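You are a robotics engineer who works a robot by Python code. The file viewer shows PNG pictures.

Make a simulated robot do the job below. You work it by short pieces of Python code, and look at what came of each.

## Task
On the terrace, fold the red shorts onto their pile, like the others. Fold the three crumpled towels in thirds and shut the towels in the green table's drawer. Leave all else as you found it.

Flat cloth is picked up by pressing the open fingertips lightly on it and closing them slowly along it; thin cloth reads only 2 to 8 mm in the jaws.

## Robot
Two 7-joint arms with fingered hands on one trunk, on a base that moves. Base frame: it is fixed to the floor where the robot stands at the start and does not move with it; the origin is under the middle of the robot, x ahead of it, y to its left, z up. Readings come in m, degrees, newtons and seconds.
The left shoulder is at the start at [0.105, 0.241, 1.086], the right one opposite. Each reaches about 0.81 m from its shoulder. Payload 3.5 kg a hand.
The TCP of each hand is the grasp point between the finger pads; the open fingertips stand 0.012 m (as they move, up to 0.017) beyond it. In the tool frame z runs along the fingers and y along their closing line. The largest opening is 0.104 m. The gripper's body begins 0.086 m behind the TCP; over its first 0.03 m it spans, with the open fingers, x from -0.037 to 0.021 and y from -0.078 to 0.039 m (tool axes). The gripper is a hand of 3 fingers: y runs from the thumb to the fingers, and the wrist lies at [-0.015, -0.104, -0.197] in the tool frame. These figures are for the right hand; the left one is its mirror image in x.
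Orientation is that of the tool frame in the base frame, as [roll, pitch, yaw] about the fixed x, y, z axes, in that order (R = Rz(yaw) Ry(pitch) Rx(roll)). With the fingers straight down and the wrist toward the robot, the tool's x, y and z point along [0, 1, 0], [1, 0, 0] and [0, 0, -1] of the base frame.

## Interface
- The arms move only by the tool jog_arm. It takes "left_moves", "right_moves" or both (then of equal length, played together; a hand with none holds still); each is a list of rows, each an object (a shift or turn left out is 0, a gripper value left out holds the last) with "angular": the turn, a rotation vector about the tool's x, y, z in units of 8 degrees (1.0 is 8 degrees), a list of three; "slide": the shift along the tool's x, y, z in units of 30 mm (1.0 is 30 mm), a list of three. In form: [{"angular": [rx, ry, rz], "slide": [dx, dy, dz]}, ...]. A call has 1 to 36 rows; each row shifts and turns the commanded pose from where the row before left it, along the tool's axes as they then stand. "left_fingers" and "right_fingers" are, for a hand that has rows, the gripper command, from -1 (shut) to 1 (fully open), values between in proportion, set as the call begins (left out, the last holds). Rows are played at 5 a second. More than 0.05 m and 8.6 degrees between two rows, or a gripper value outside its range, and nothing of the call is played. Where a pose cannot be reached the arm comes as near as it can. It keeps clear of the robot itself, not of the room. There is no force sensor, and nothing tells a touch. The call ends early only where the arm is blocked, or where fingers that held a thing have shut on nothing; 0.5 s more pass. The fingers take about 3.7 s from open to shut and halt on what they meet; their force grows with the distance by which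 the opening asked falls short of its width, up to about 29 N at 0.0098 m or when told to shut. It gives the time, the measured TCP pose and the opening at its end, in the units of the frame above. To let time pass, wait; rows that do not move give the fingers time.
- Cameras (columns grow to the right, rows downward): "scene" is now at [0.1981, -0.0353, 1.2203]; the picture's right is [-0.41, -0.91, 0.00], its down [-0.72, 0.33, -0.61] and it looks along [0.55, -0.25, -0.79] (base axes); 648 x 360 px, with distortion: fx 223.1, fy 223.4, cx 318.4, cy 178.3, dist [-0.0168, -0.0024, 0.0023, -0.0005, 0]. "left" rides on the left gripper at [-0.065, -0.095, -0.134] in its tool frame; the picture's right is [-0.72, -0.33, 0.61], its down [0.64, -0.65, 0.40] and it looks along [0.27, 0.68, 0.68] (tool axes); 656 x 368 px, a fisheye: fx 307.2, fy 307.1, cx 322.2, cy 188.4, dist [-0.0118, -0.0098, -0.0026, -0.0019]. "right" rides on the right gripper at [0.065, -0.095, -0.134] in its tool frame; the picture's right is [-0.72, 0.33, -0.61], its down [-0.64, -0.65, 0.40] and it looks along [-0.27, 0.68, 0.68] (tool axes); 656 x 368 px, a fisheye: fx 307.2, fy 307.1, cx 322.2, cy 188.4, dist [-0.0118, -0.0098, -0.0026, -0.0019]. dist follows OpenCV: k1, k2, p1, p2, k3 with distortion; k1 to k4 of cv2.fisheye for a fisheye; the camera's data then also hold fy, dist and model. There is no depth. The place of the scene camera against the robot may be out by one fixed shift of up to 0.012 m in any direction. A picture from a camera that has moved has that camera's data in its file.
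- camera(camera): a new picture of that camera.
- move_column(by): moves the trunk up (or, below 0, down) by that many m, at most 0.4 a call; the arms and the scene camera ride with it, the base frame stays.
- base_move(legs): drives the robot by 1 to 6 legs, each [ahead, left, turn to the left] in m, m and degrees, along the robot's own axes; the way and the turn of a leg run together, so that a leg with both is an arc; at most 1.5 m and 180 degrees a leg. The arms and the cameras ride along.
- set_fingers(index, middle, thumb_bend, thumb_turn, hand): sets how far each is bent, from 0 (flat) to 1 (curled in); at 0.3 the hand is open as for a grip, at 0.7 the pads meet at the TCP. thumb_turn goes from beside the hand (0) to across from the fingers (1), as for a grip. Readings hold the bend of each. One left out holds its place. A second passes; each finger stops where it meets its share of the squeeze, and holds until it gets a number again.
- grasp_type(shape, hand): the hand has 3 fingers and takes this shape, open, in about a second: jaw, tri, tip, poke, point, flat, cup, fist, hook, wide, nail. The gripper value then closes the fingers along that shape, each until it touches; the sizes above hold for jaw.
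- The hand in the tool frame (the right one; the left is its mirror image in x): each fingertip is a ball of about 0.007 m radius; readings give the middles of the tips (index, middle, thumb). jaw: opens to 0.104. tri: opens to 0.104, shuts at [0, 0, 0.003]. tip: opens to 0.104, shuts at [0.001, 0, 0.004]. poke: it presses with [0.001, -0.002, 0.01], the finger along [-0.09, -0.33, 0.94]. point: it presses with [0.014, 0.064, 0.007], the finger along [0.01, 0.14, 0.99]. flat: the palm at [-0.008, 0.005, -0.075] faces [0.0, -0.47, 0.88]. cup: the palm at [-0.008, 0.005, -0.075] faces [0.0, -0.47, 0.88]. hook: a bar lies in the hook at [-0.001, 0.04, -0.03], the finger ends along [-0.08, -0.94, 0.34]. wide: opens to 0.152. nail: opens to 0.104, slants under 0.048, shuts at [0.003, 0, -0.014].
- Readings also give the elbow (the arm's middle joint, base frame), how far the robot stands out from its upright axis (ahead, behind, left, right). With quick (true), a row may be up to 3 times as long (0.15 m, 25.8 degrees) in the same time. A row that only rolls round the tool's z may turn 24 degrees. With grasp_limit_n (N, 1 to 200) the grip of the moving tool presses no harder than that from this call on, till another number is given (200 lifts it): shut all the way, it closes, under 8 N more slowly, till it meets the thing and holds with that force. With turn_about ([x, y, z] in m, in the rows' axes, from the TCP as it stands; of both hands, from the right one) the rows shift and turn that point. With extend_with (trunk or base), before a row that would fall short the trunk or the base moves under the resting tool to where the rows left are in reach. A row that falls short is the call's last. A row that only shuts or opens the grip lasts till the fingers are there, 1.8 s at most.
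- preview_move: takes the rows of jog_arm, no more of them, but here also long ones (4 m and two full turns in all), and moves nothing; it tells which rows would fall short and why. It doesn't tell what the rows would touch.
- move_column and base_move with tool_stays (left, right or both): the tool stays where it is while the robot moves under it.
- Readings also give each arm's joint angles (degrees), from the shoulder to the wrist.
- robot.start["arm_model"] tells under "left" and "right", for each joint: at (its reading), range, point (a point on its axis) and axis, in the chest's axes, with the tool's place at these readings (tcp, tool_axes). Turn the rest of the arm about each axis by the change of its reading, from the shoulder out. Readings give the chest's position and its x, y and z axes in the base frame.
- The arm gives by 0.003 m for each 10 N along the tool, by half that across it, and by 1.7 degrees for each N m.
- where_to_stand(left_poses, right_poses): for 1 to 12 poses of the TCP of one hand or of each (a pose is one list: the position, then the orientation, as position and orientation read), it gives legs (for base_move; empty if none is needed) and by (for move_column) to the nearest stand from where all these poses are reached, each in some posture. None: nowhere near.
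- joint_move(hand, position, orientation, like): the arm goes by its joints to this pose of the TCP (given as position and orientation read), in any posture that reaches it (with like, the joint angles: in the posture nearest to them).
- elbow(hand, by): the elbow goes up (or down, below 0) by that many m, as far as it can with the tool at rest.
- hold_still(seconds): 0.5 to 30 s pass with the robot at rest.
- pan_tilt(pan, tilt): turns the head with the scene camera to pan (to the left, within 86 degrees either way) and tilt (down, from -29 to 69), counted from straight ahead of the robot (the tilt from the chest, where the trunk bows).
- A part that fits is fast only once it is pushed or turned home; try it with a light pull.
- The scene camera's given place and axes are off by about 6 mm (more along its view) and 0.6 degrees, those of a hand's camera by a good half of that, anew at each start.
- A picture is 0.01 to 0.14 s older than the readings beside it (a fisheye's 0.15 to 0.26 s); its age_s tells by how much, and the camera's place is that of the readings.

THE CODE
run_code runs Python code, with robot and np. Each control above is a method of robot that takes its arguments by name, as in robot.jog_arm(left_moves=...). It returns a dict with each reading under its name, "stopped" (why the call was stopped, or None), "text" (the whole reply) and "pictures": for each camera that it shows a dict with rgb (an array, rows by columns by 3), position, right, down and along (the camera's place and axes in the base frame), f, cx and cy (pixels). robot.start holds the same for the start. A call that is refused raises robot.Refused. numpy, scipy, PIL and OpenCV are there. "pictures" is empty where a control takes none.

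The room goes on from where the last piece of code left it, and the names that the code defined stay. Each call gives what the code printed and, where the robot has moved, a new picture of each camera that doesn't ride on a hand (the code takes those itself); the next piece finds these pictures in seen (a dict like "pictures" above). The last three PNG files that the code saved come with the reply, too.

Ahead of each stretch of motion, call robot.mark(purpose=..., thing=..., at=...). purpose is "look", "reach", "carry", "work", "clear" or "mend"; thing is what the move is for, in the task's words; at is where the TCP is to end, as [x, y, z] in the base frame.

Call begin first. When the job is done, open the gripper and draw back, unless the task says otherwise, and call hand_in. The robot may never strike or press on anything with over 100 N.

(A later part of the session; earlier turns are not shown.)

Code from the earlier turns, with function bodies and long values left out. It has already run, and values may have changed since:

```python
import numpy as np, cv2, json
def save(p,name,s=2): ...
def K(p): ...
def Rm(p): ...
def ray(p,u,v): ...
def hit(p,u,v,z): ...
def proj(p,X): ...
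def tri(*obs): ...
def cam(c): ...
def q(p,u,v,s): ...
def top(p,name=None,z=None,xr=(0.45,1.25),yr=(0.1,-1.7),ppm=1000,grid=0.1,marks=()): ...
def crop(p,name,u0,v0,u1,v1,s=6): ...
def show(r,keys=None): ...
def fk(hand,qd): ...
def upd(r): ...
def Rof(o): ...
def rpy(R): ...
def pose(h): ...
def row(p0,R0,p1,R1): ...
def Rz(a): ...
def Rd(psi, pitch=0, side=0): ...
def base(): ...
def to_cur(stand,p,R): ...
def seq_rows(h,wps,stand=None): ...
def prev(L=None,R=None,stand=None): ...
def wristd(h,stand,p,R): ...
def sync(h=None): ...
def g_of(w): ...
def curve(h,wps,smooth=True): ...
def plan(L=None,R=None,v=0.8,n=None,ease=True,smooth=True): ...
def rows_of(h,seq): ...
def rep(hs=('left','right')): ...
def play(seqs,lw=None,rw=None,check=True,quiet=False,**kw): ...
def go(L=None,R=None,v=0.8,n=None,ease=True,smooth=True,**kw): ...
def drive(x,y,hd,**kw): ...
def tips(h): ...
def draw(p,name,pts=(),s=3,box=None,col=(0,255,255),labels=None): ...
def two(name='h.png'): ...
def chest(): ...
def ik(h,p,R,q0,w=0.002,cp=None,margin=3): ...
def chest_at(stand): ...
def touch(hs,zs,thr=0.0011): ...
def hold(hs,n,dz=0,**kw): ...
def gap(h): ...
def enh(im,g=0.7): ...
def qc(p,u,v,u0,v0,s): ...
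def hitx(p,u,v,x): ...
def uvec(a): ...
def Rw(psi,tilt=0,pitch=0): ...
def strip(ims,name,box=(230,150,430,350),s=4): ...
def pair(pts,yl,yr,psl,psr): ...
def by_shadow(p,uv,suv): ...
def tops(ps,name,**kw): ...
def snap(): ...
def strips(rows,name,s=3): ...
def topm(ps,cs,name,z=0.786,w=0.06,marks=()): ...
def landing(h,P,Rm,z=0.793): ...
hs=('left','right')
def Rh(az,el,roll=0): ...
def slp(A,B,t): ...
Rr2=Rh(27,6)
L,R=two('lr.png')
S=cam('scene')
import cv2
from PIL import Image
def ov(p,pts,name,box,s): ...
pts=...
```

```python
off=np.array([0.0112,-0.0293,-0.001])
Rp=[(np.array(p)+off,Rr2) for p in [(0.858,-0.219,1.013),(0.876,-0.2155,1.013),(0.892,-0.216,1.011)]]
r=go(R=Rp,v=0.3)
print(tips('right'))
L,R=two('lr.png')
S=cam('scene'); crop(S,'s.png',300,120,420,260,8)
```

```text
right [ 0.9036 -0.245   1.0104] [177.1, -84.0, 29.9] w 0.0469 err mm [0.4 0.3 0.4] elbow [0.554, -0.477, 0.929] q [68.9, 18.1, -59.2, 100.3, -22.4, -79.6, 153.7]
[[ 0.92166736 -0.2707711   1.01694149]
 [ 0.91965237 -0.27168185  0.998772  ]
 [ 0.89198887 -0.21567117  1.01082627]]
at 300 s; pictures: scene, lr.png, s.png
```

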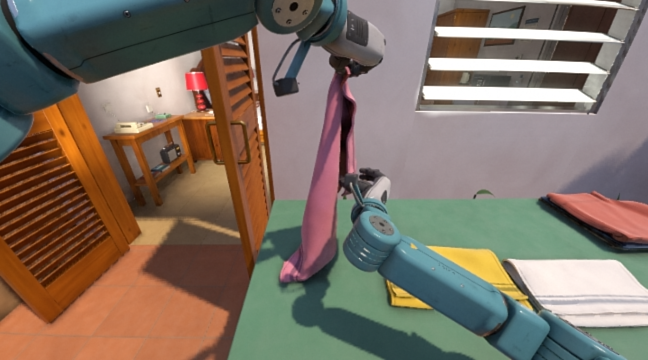

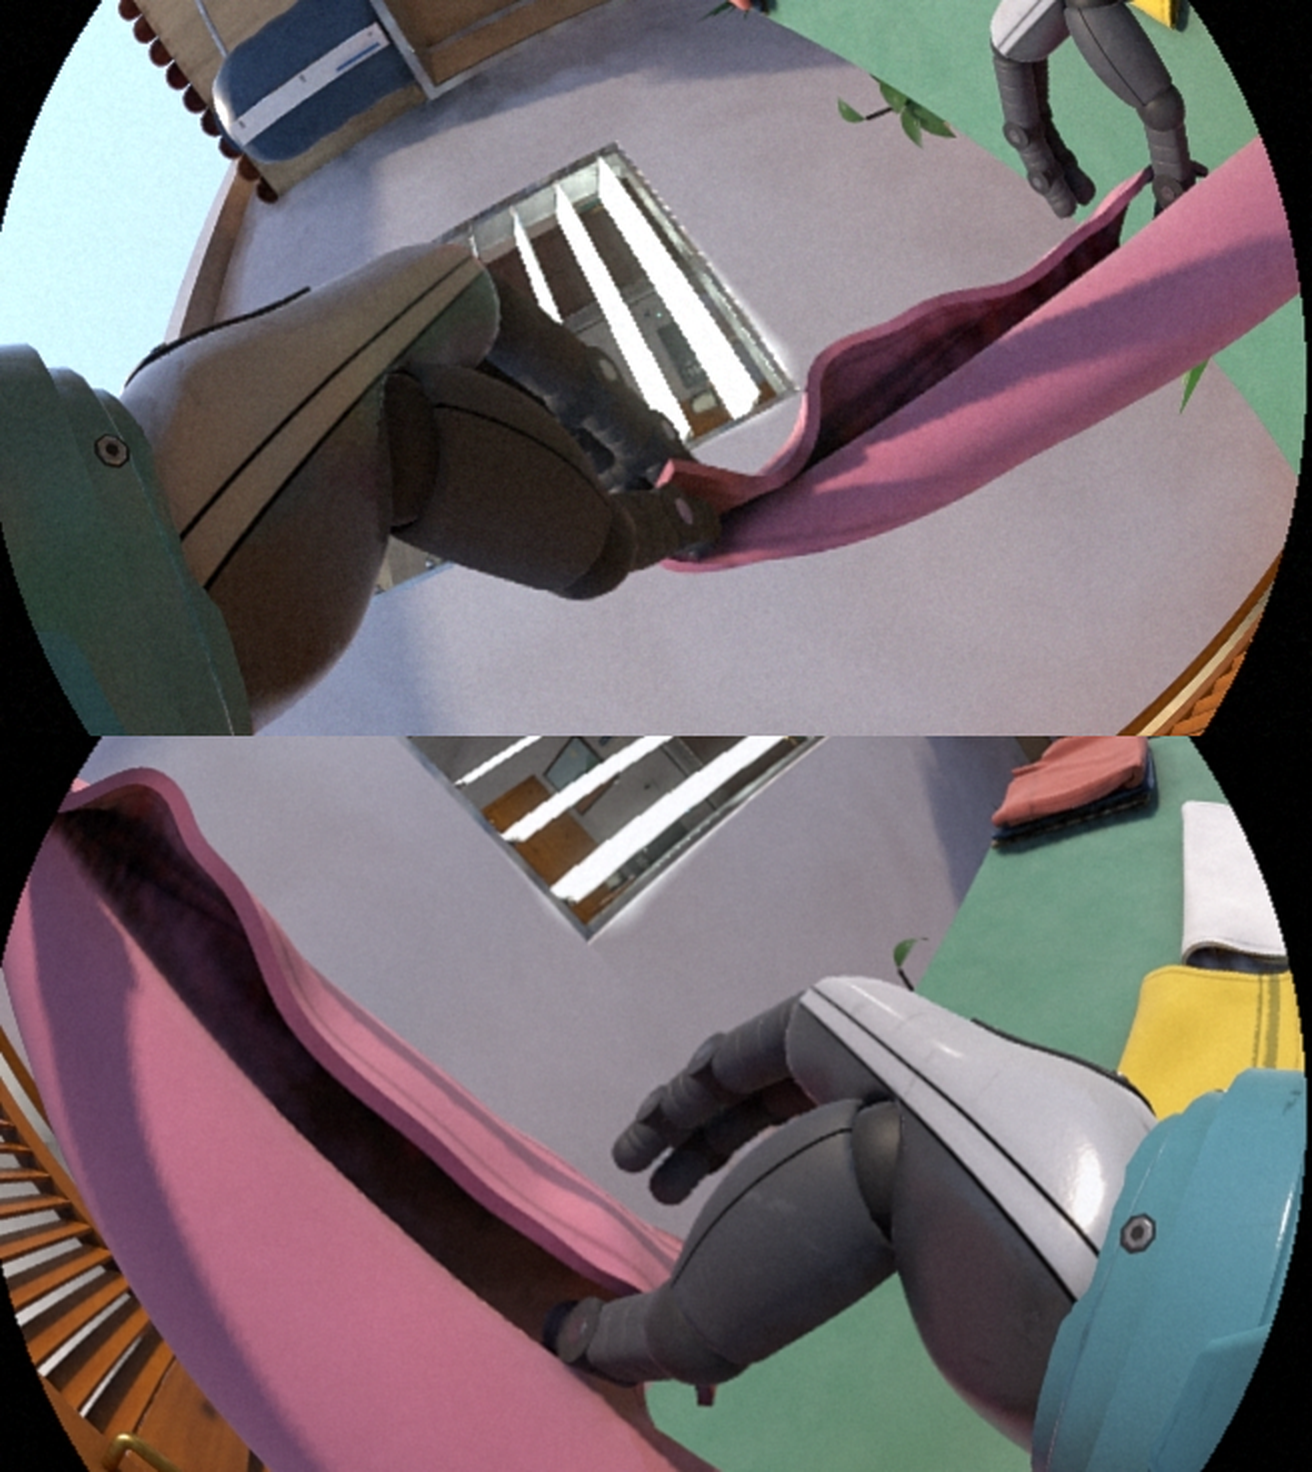

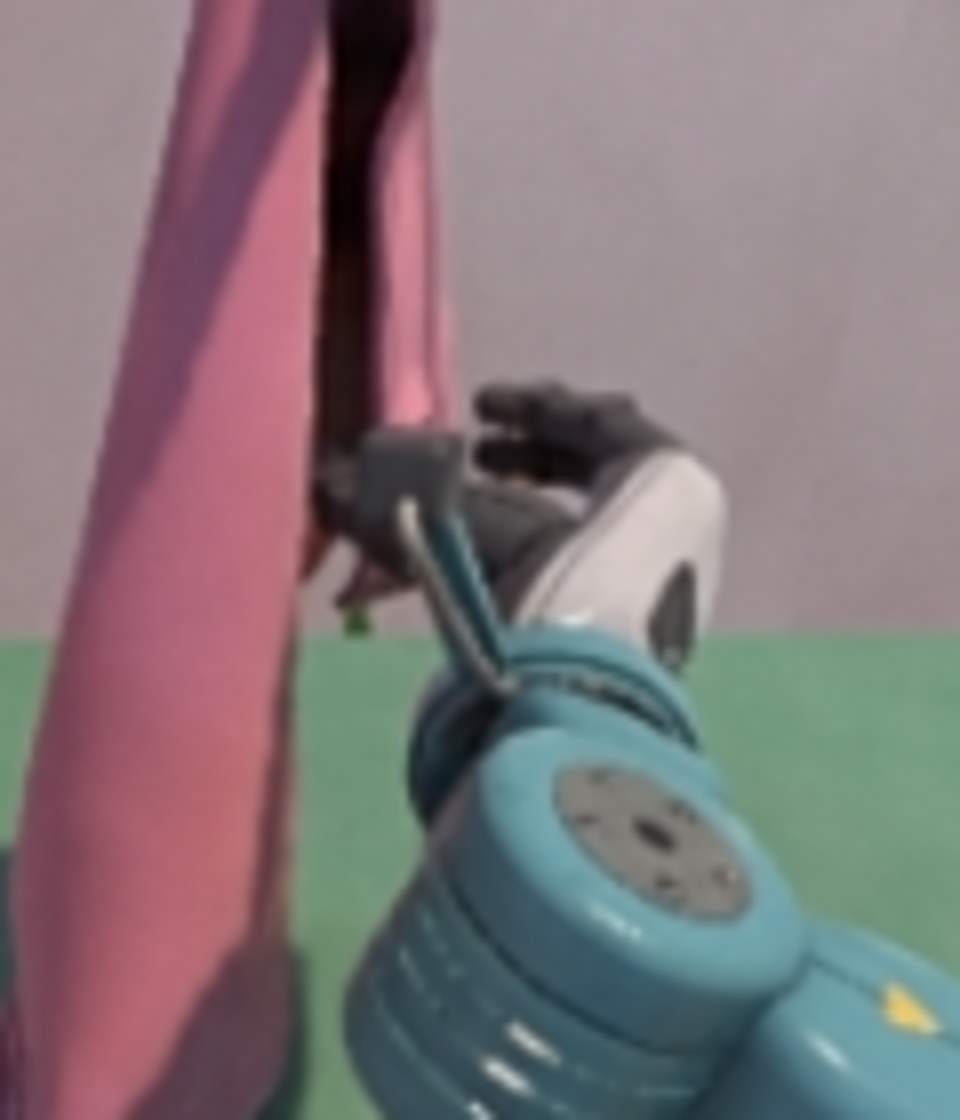

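```python
r=go(R=[([0.902,-0.245,0.997],Rh(24,6))],n=5,rw=0.022)
L,R=two('lr0.png')
r=hold(('right',),4,rw=0)
print(gap('right'),tips('right'))
L,R=two('lr.png')
```

```text
right [ 0.9025 -0.2453  0.997 ] [179.0, -84.0, 25.0] w 0.0143 err mm [ 0.5 -0.3  0. ] elbow [0.547, -0.461, 0.9129] q [65.5, 14.9, -57.1, 98.5, -27.5, -81.0, 153.0]
right [ 0.9025 -0.2454  0.9971] [179.0, -84.0, 25.0] w 0.0015 err mm [ 0.5 -0.4  0.1] elbow [0.547, -0.461, 0.9129] q [65.5, 14.9, -57.1, 98.5, -27.5, -81.0, 153.0]
0.0111 [[ 0.90895907 -0.25006378  1.0036299 ]
 [ 0.90493908 -0.24991982  0.98550508]
 [ 0.90301488 -0.23958361  0.99920582]]
at 305 s; pictures: scene, lr0.png, lr.png
```

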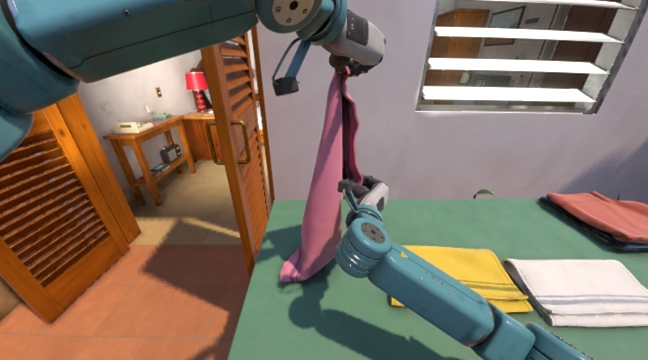

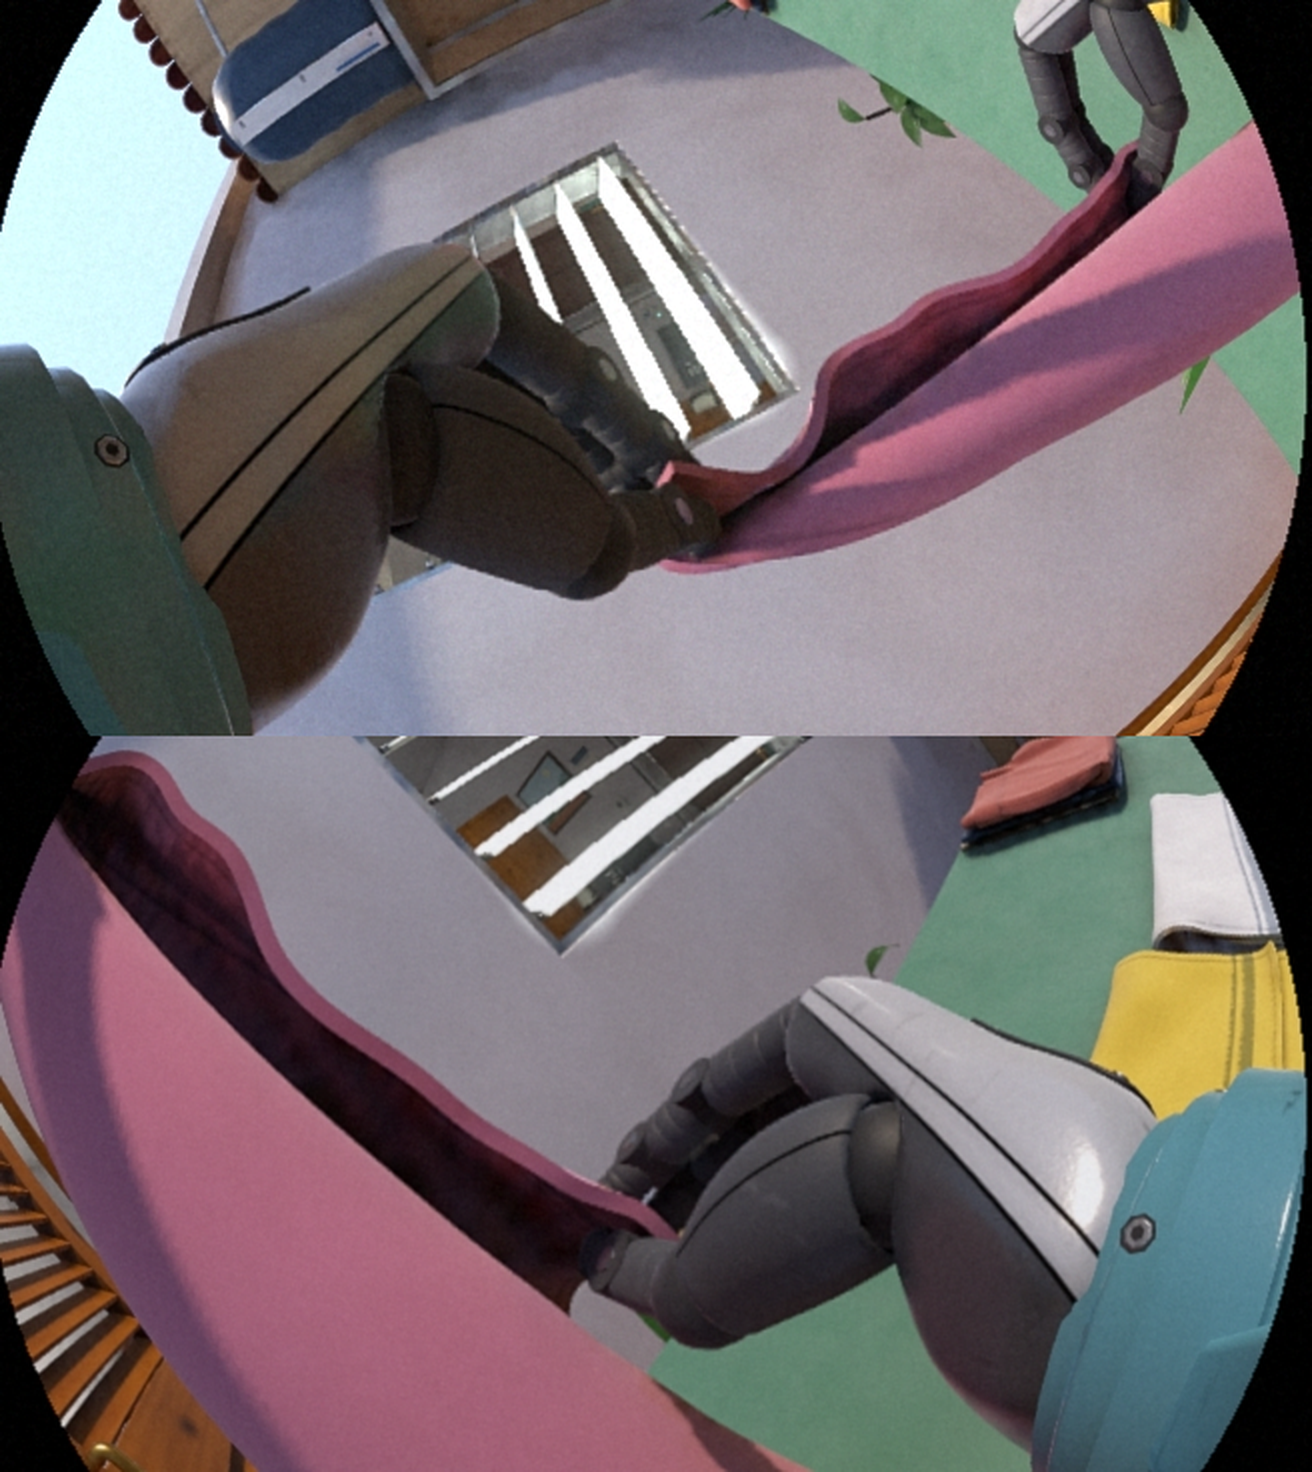

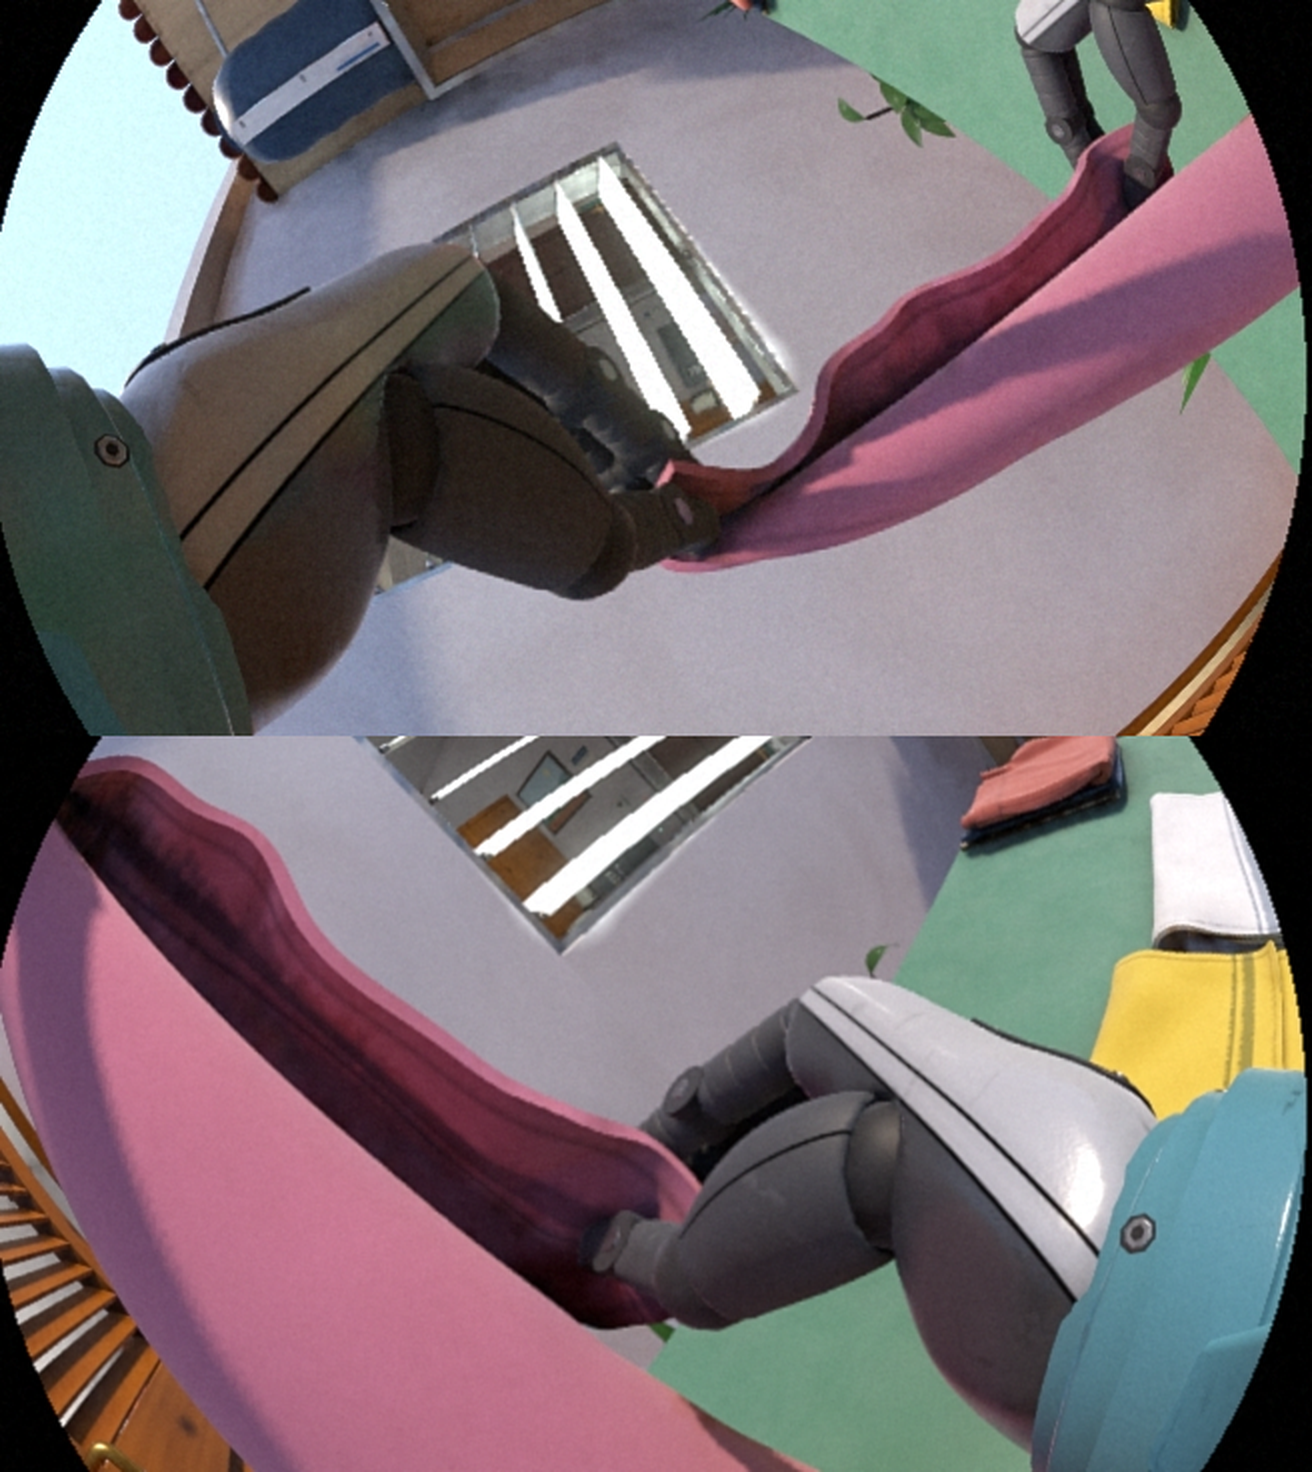

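```python
pl0,Rl0=pose('left')[:2]; pr0,Rr0=pose('right')[:2]
yc=-0.165; yl,yr=yc+0.124,yc-0.124
Rt=Rw(0,58)
pl1=np.array([0.90,yl,1.315])
Lp=[];Rp=[]
for t in (0.25,0.5,0.75,1.0):
    pl=np.array(pl0)*(1-t)+pl1*t; pl[2]=pl0[2]+(1.315-pl0[2])*min(1,t*1.6)
    ph=np.radians(7+83*t); d=0.243 if t<1 else 0.248
    pr=pl+np.array([0.027*(1-t),-d*np.sin(ph),-d*np.cos(ph)])
    Lp.append((pl,slp(Rl0,Rt,t))); Rp.append((pr,slp(Rr0,Rt,t)))
print(prev(Lp,Rp))
robot.mark(purpose='carry',thing='pink towel',at=list(pl1))
r=go(L=Lp,R=Rp,v=0.6)
print([gap(h) for h in hs])
```

```text
every row is in reach
left [ 0.9    -0.0411  1.3151] [121.9, 0.2, 90.1] w 0.0 err mm [-0.  -0.1  0.1] elbow [0.566, 0.188, 1.19] q [122.9, 27.1, -69.8, 88.2, 24.0, -69.3, 61.7]
right [ 0.9005 -0.2892  1.3158] [121.9, -0.2, 90.2] w 0.0 err mm [ 0.5 -0.2  0.8] elbow [0.573, -0.512, 1.175] q [119.0, 25.4, -63.7, 87.7, 21.8, -70.3, 57.3]
[0.0089, 0.0093]
at 310 s; pictures: scene
```

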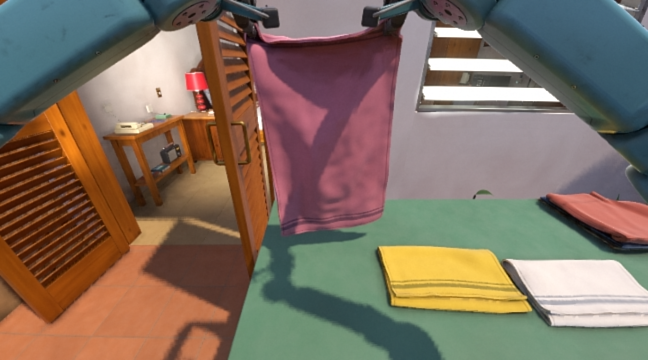

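```python
L,R=two('lr.png')
S=cam('scene'); crop(S,'s.png',180,0,480,320,4)
```

```text
at 312 s; pictures: lr.png, s.png
```

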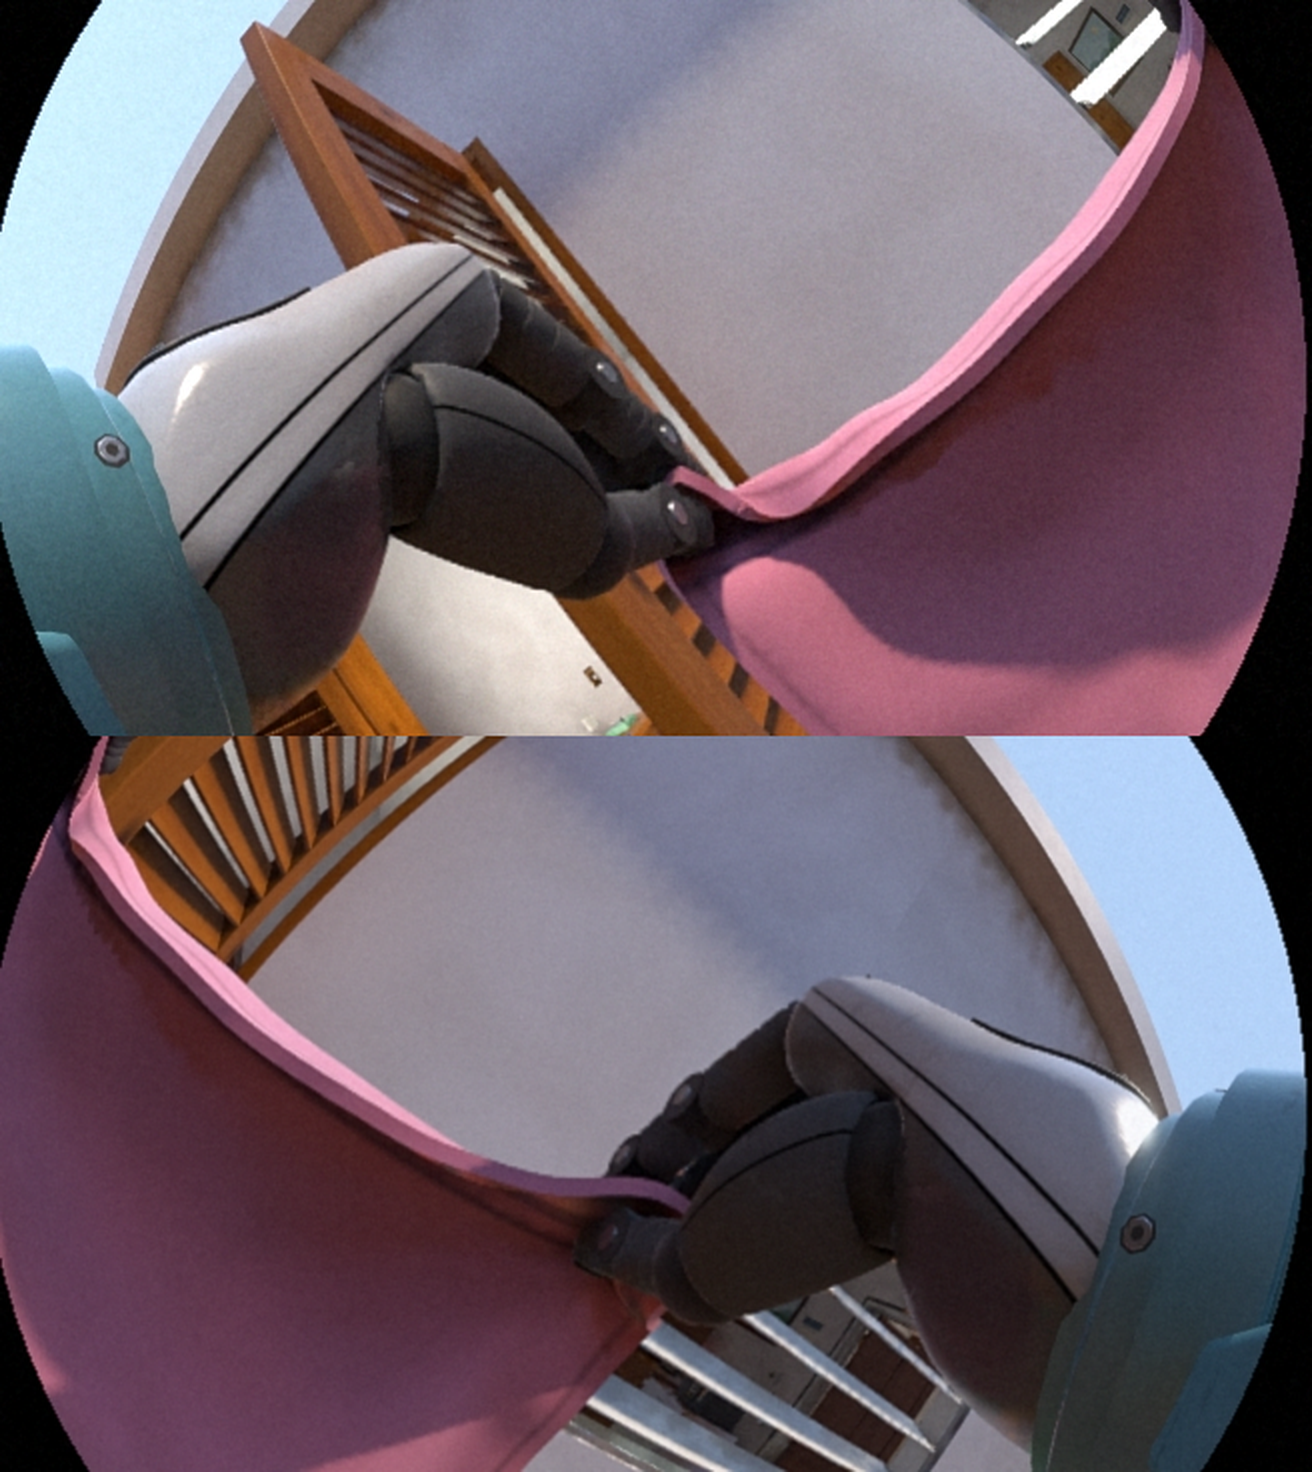

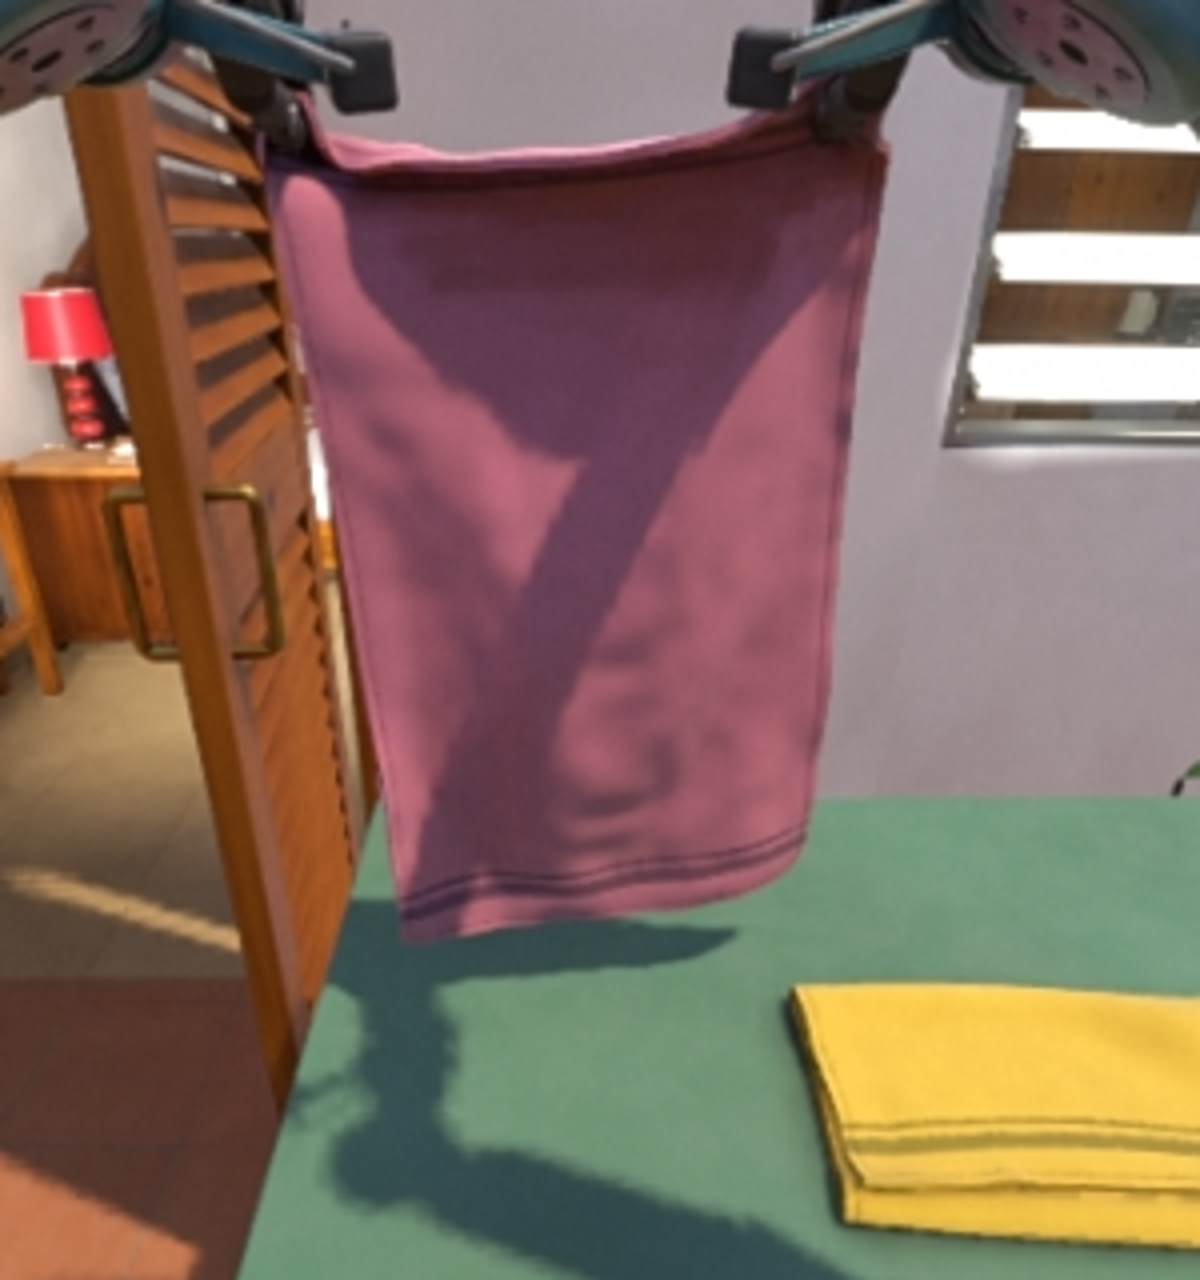

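```python
for nm,(u,v) in dict(bl=(407,942),bm=(620,916),br=(800,862),tl=(262,140),tr=(888,152),ml=(345,560),mr=(838,560)).items():
    print(nm,[np.round(hitx(S,180+u/4,v/4,x),3) for x in (0.90,0.925,0.95,0.975)])
print('shadow br',np.round(hit(S,180+737/4,932/4,0.782),3),'shadow mid',np.round(hit(S,180+560/4,975/4,0.782),3))
print('yellow', np.round(hit(S,180+793/4,988/4,0.80),3),np.round(hit(S,180+843/4,1222/4,0.787),3))
print('table left', np.round(hit(S,180+305/4,1030/4,0.782),3))
```

```text
bl [array([ 0.9  , -0.064,  0.832]), array([ 0.925, -0.058,  0.81 ]), array([ 0.95 , -0.053,  0.787]), array([ 0.975, -0.048,  0.764])]
bm [array([ 0.9  , -0.211,  0.856]), array([ 0.925, -0.214,  0.834]), array([ 0.95 , -0.216,  0.812]), array([ 0.975, -0.218,  0.791])]
br [array([ 0.9  , -0.329,  0.901]), array([ 0.925, -0.337,  0.882]), array([ 0.95 , -0.346,  0.863]), array([ 0.975, -0.354,  0.844])]
tl [array([ 0.9  , -0.034,  1.306]), array([ 0.925, -0.027,  1.309]), array([ 0.95 , -0.02 ,  1.311]), array([ 0.975, -0.013,  1.313])]
tr [array([ 0.9  , -0.318,  1.302]), array([ 0.925, -0.326,  1.304]), array([ 0.95 , -0.334,  1.306]), array([ 0.975, -0.342,  1.308])]
ml [array([ 0.9  , -0.051,  1.108]), array([ 0.925, -0.045,  1.1  ]), array([ 0.95 , -0.038,  1.092]), array([ 0.975, -0.032,  1.083])]
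mr [array([ 0.9  , -0.323,  1.108]), array([ 0.925, -0.332,  1.1  ]), array([ 0.95 , -0.34 ,  1.092]), array([ 0.975, -0.348,  1.084])]
shadow br [ 0.966 -0.311  0.782] shadow mid [ 0.92  -0.171  0.782]
yellow [ 0.889 -0.334  0.8  ] [ 0.727 -0.326  0.787]
table left [0.868 0.006 0.782]
at 312 s; pictures: none, as the robot has not moved
```

```python
yl,yr=-0.022,-0.280
robot.mark(purpose='carry',thing='pink towel',at=[0.96,yl,1.31])
r=go(L=[([0.96,yl,1.312],Rw(0,63))],R=[([0.96,yr,1.292],Rw(0,63))],v=0.4)
r=robot.pan_tilt(pan=0,tilt=48); upd(r)
print([gap(h) for h in hs])
```

```text
left [ 0.9598 -0.0227  1.3126] [117.0, 0.1, 89.9] w 0.0 err mm [-0.2 -0.7  0.6] elbow [0.576, 0.177, 1.174] q [119.8, 25.0, -71.1, 75.7, 16.8, -54.9, 62.7]
right [ 0.9598 -0.2796  1.2928] [116.8, -0.1, 90.1] w 0.0 err mm [-0.2  0.4  0.8] elbow [0.587, -0.49, 1.154] q [115.0, 20.9, -67.3, 76.7, 10.7, -57.9, 63.0]
[0.0093, 0.0101]
at 315 s; pictures: scene
```

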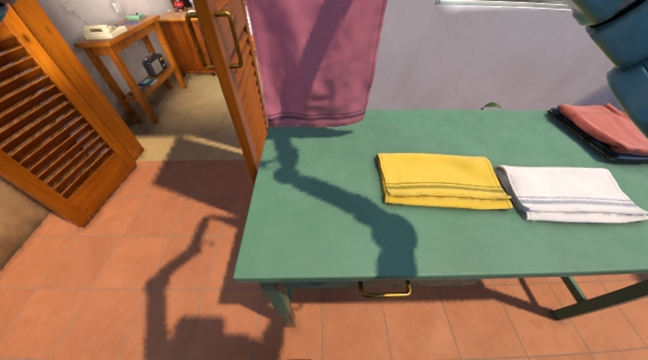

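```python
S=cam('scene'); crop(S,'s.png',200,0,460,200,5)
L,R=two('lr.png')
```

```text
at 317 s; pictures: s.png, lr.png
```

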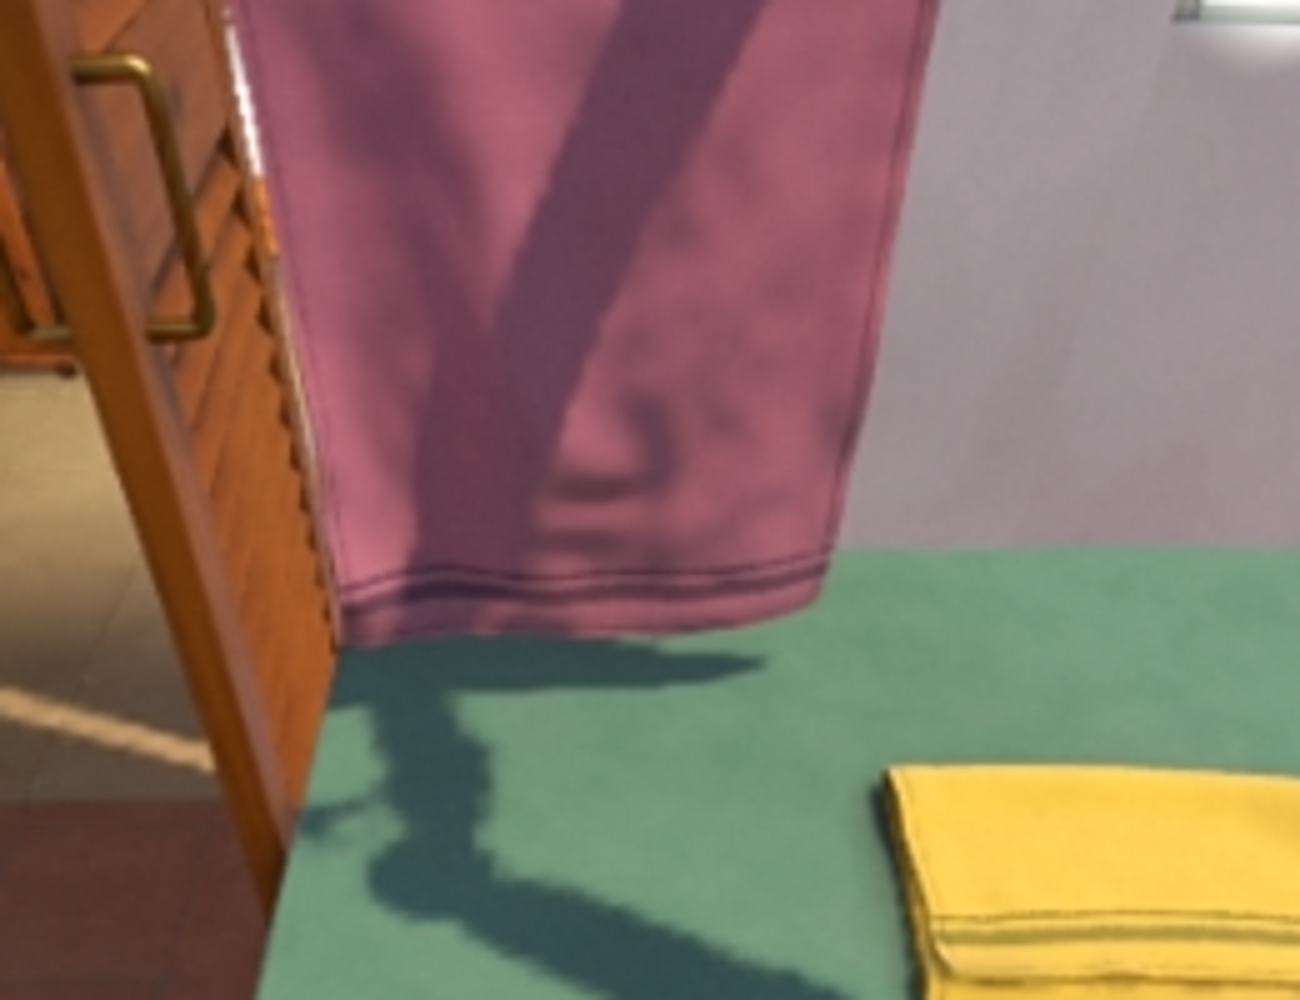

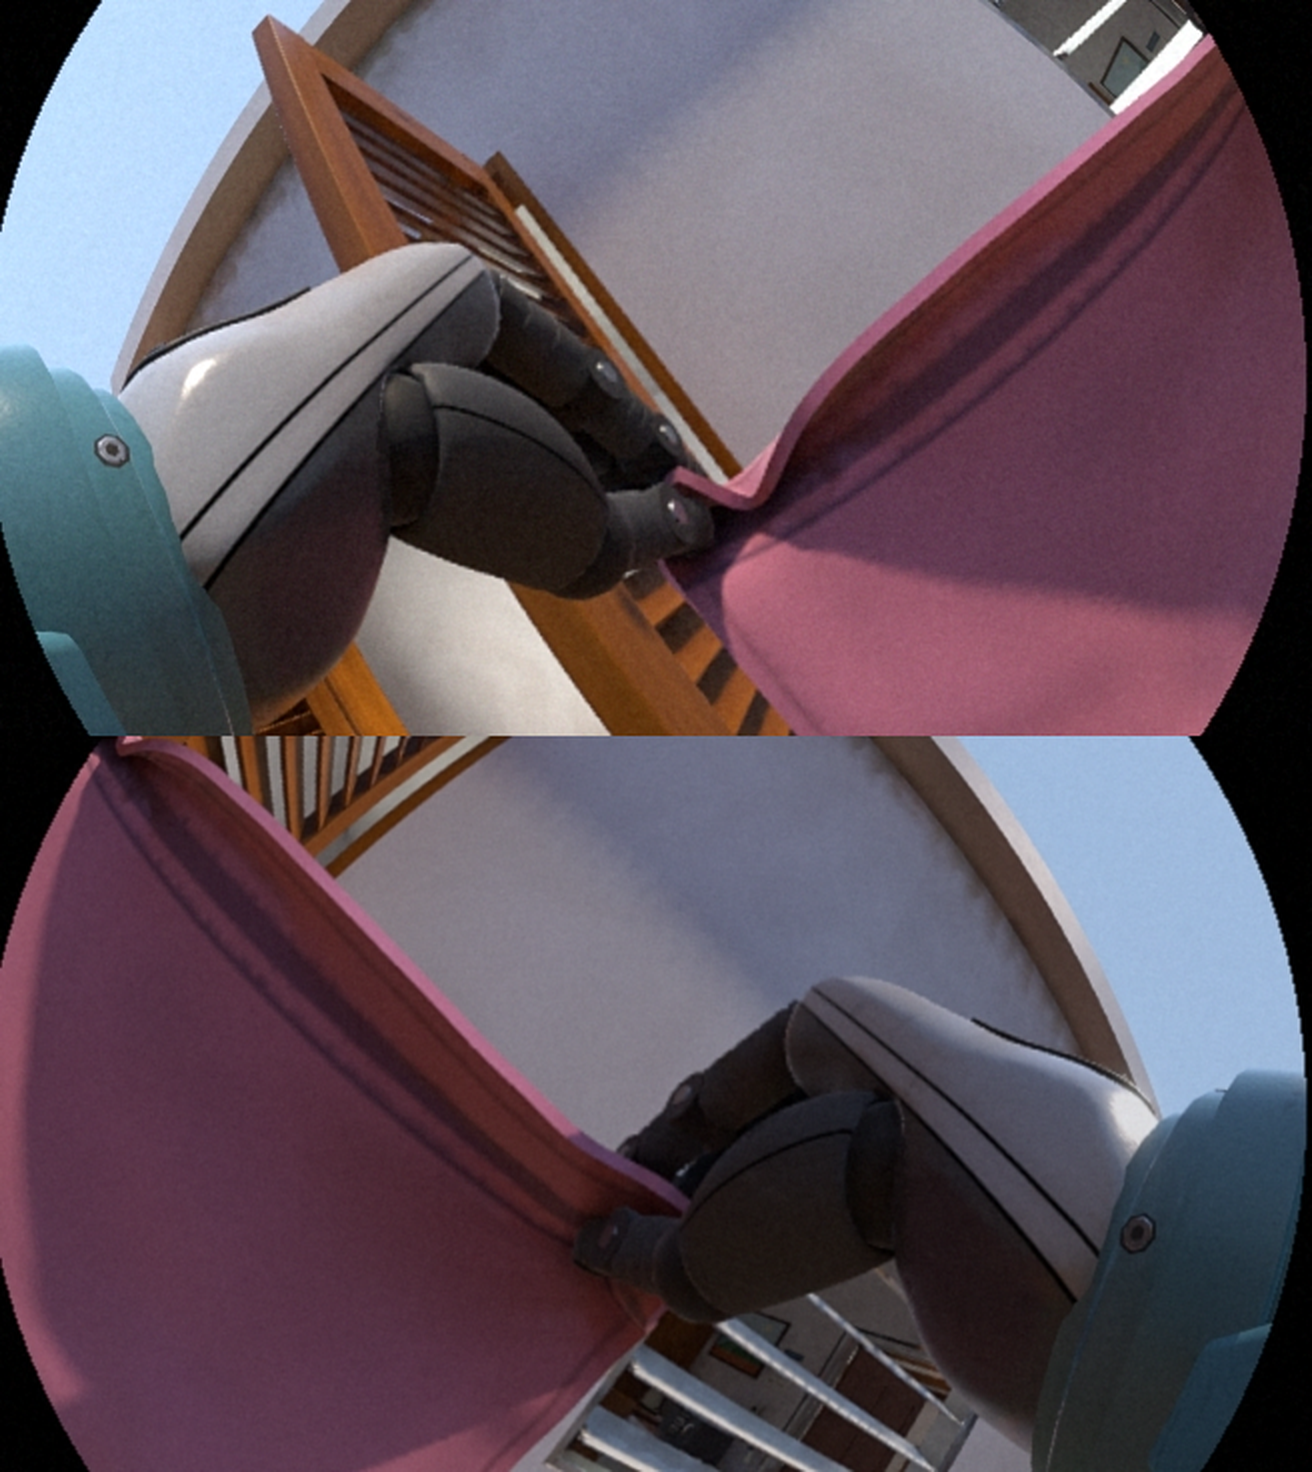

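```python
for nm,(u,v) in dict(bl=(340,648),bm=(600,638),br=(815,603)).items():
    print(nm,[np.round(hitx(S,200+u/5,v/5,x),3) for x in (0.96,0.98,1.0,1.02)])
print('shadow br',np.round(hit(S,200+767/5,663/5,0.782),3),'shadow mid',np.round(hit(S,200+600/5,688/5,0.782),3))
```

```text
bl [array([ 0.96 , -0.016,  0.831]), array([ 0.98 , -0.011,  0.817]), array([ 1.   , -0.005,  0.802]), array([1.02 , 0.   , 0.788])]
bm [array([ 0.96 , -0.171,  0.838]), array([ 0.98 , -0.171,  0.824]), array([ 1.   , -0.171,  0.81 ]), array([ 1.02 , -0.171,  0.796])]
br [array([ 0.96 , -0.294,  0.862]), array([ 0.98 , -0.299,  0.849]), array([ 1.   , -0.303,  0.836]), array([ 1.02 , -0.308,  0.823])]
shadow br [ 1.012 -0.281  0.782] shadow mid [ 0.985 -0.171  0.782]
at 317 s; pictures: none, as the robot has not moved
```

```python
yl,yr=-0.025,-0.283
robot.mark(purpose='work',thing='pink towel',at=[0.67,yl,1.01])
pts=[(0.948,1.262,62),(0.915,1.232,58),(0.87,1.19,50),(0.73,1.062,25),(0.665,1.003,8)]
W=pair(pts,yl,yr,0,0)
for k in range(len(pts)):
    W['L'][k]=(list(np.array(W['L'][k][0])+[0,0,0.009]),W['L'][k][1])
    W['R'][k]=(list(np.array(W['R'][k][0])+[0,0,-0.009]),W['R'][k][1])
r=go(**W,v=0.6)
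print([gap(h) for h in hs])
S=cam('scene'); save(S,'s.png',2)
L,R=two('lr.png')
tops([L,R],'tt.png',z=0.787,xr=(0.55,1.10),yr=(0.1,-0.45),ppm=1400,grid=0.05)
```

```text
left [ 0.6649 -0.0256  1.0121] [171.8, 0.1, 90.2] w 0.0 err mm [-0.1 -0.6  0.1] elbow [0.537, 0.263, 1.134] q [113.6, 43.8, -74.1, 137.0, 65.8, -101.4, 87.5]
right [ 0.6653 -0.2829  0.9938] [171.7, -0.3, 90.0] w 0.0 err mm [ 0.3  0.1 -0.2] elbow [0.552, -0.575, 1.13] q [112.5, 39.1, -77.6, 136.7, 62.1, -101.5, 91.6]
[0.007, 0.0097]
at 321 s; pictures: scene, s.png, lr.png, tt.png
```

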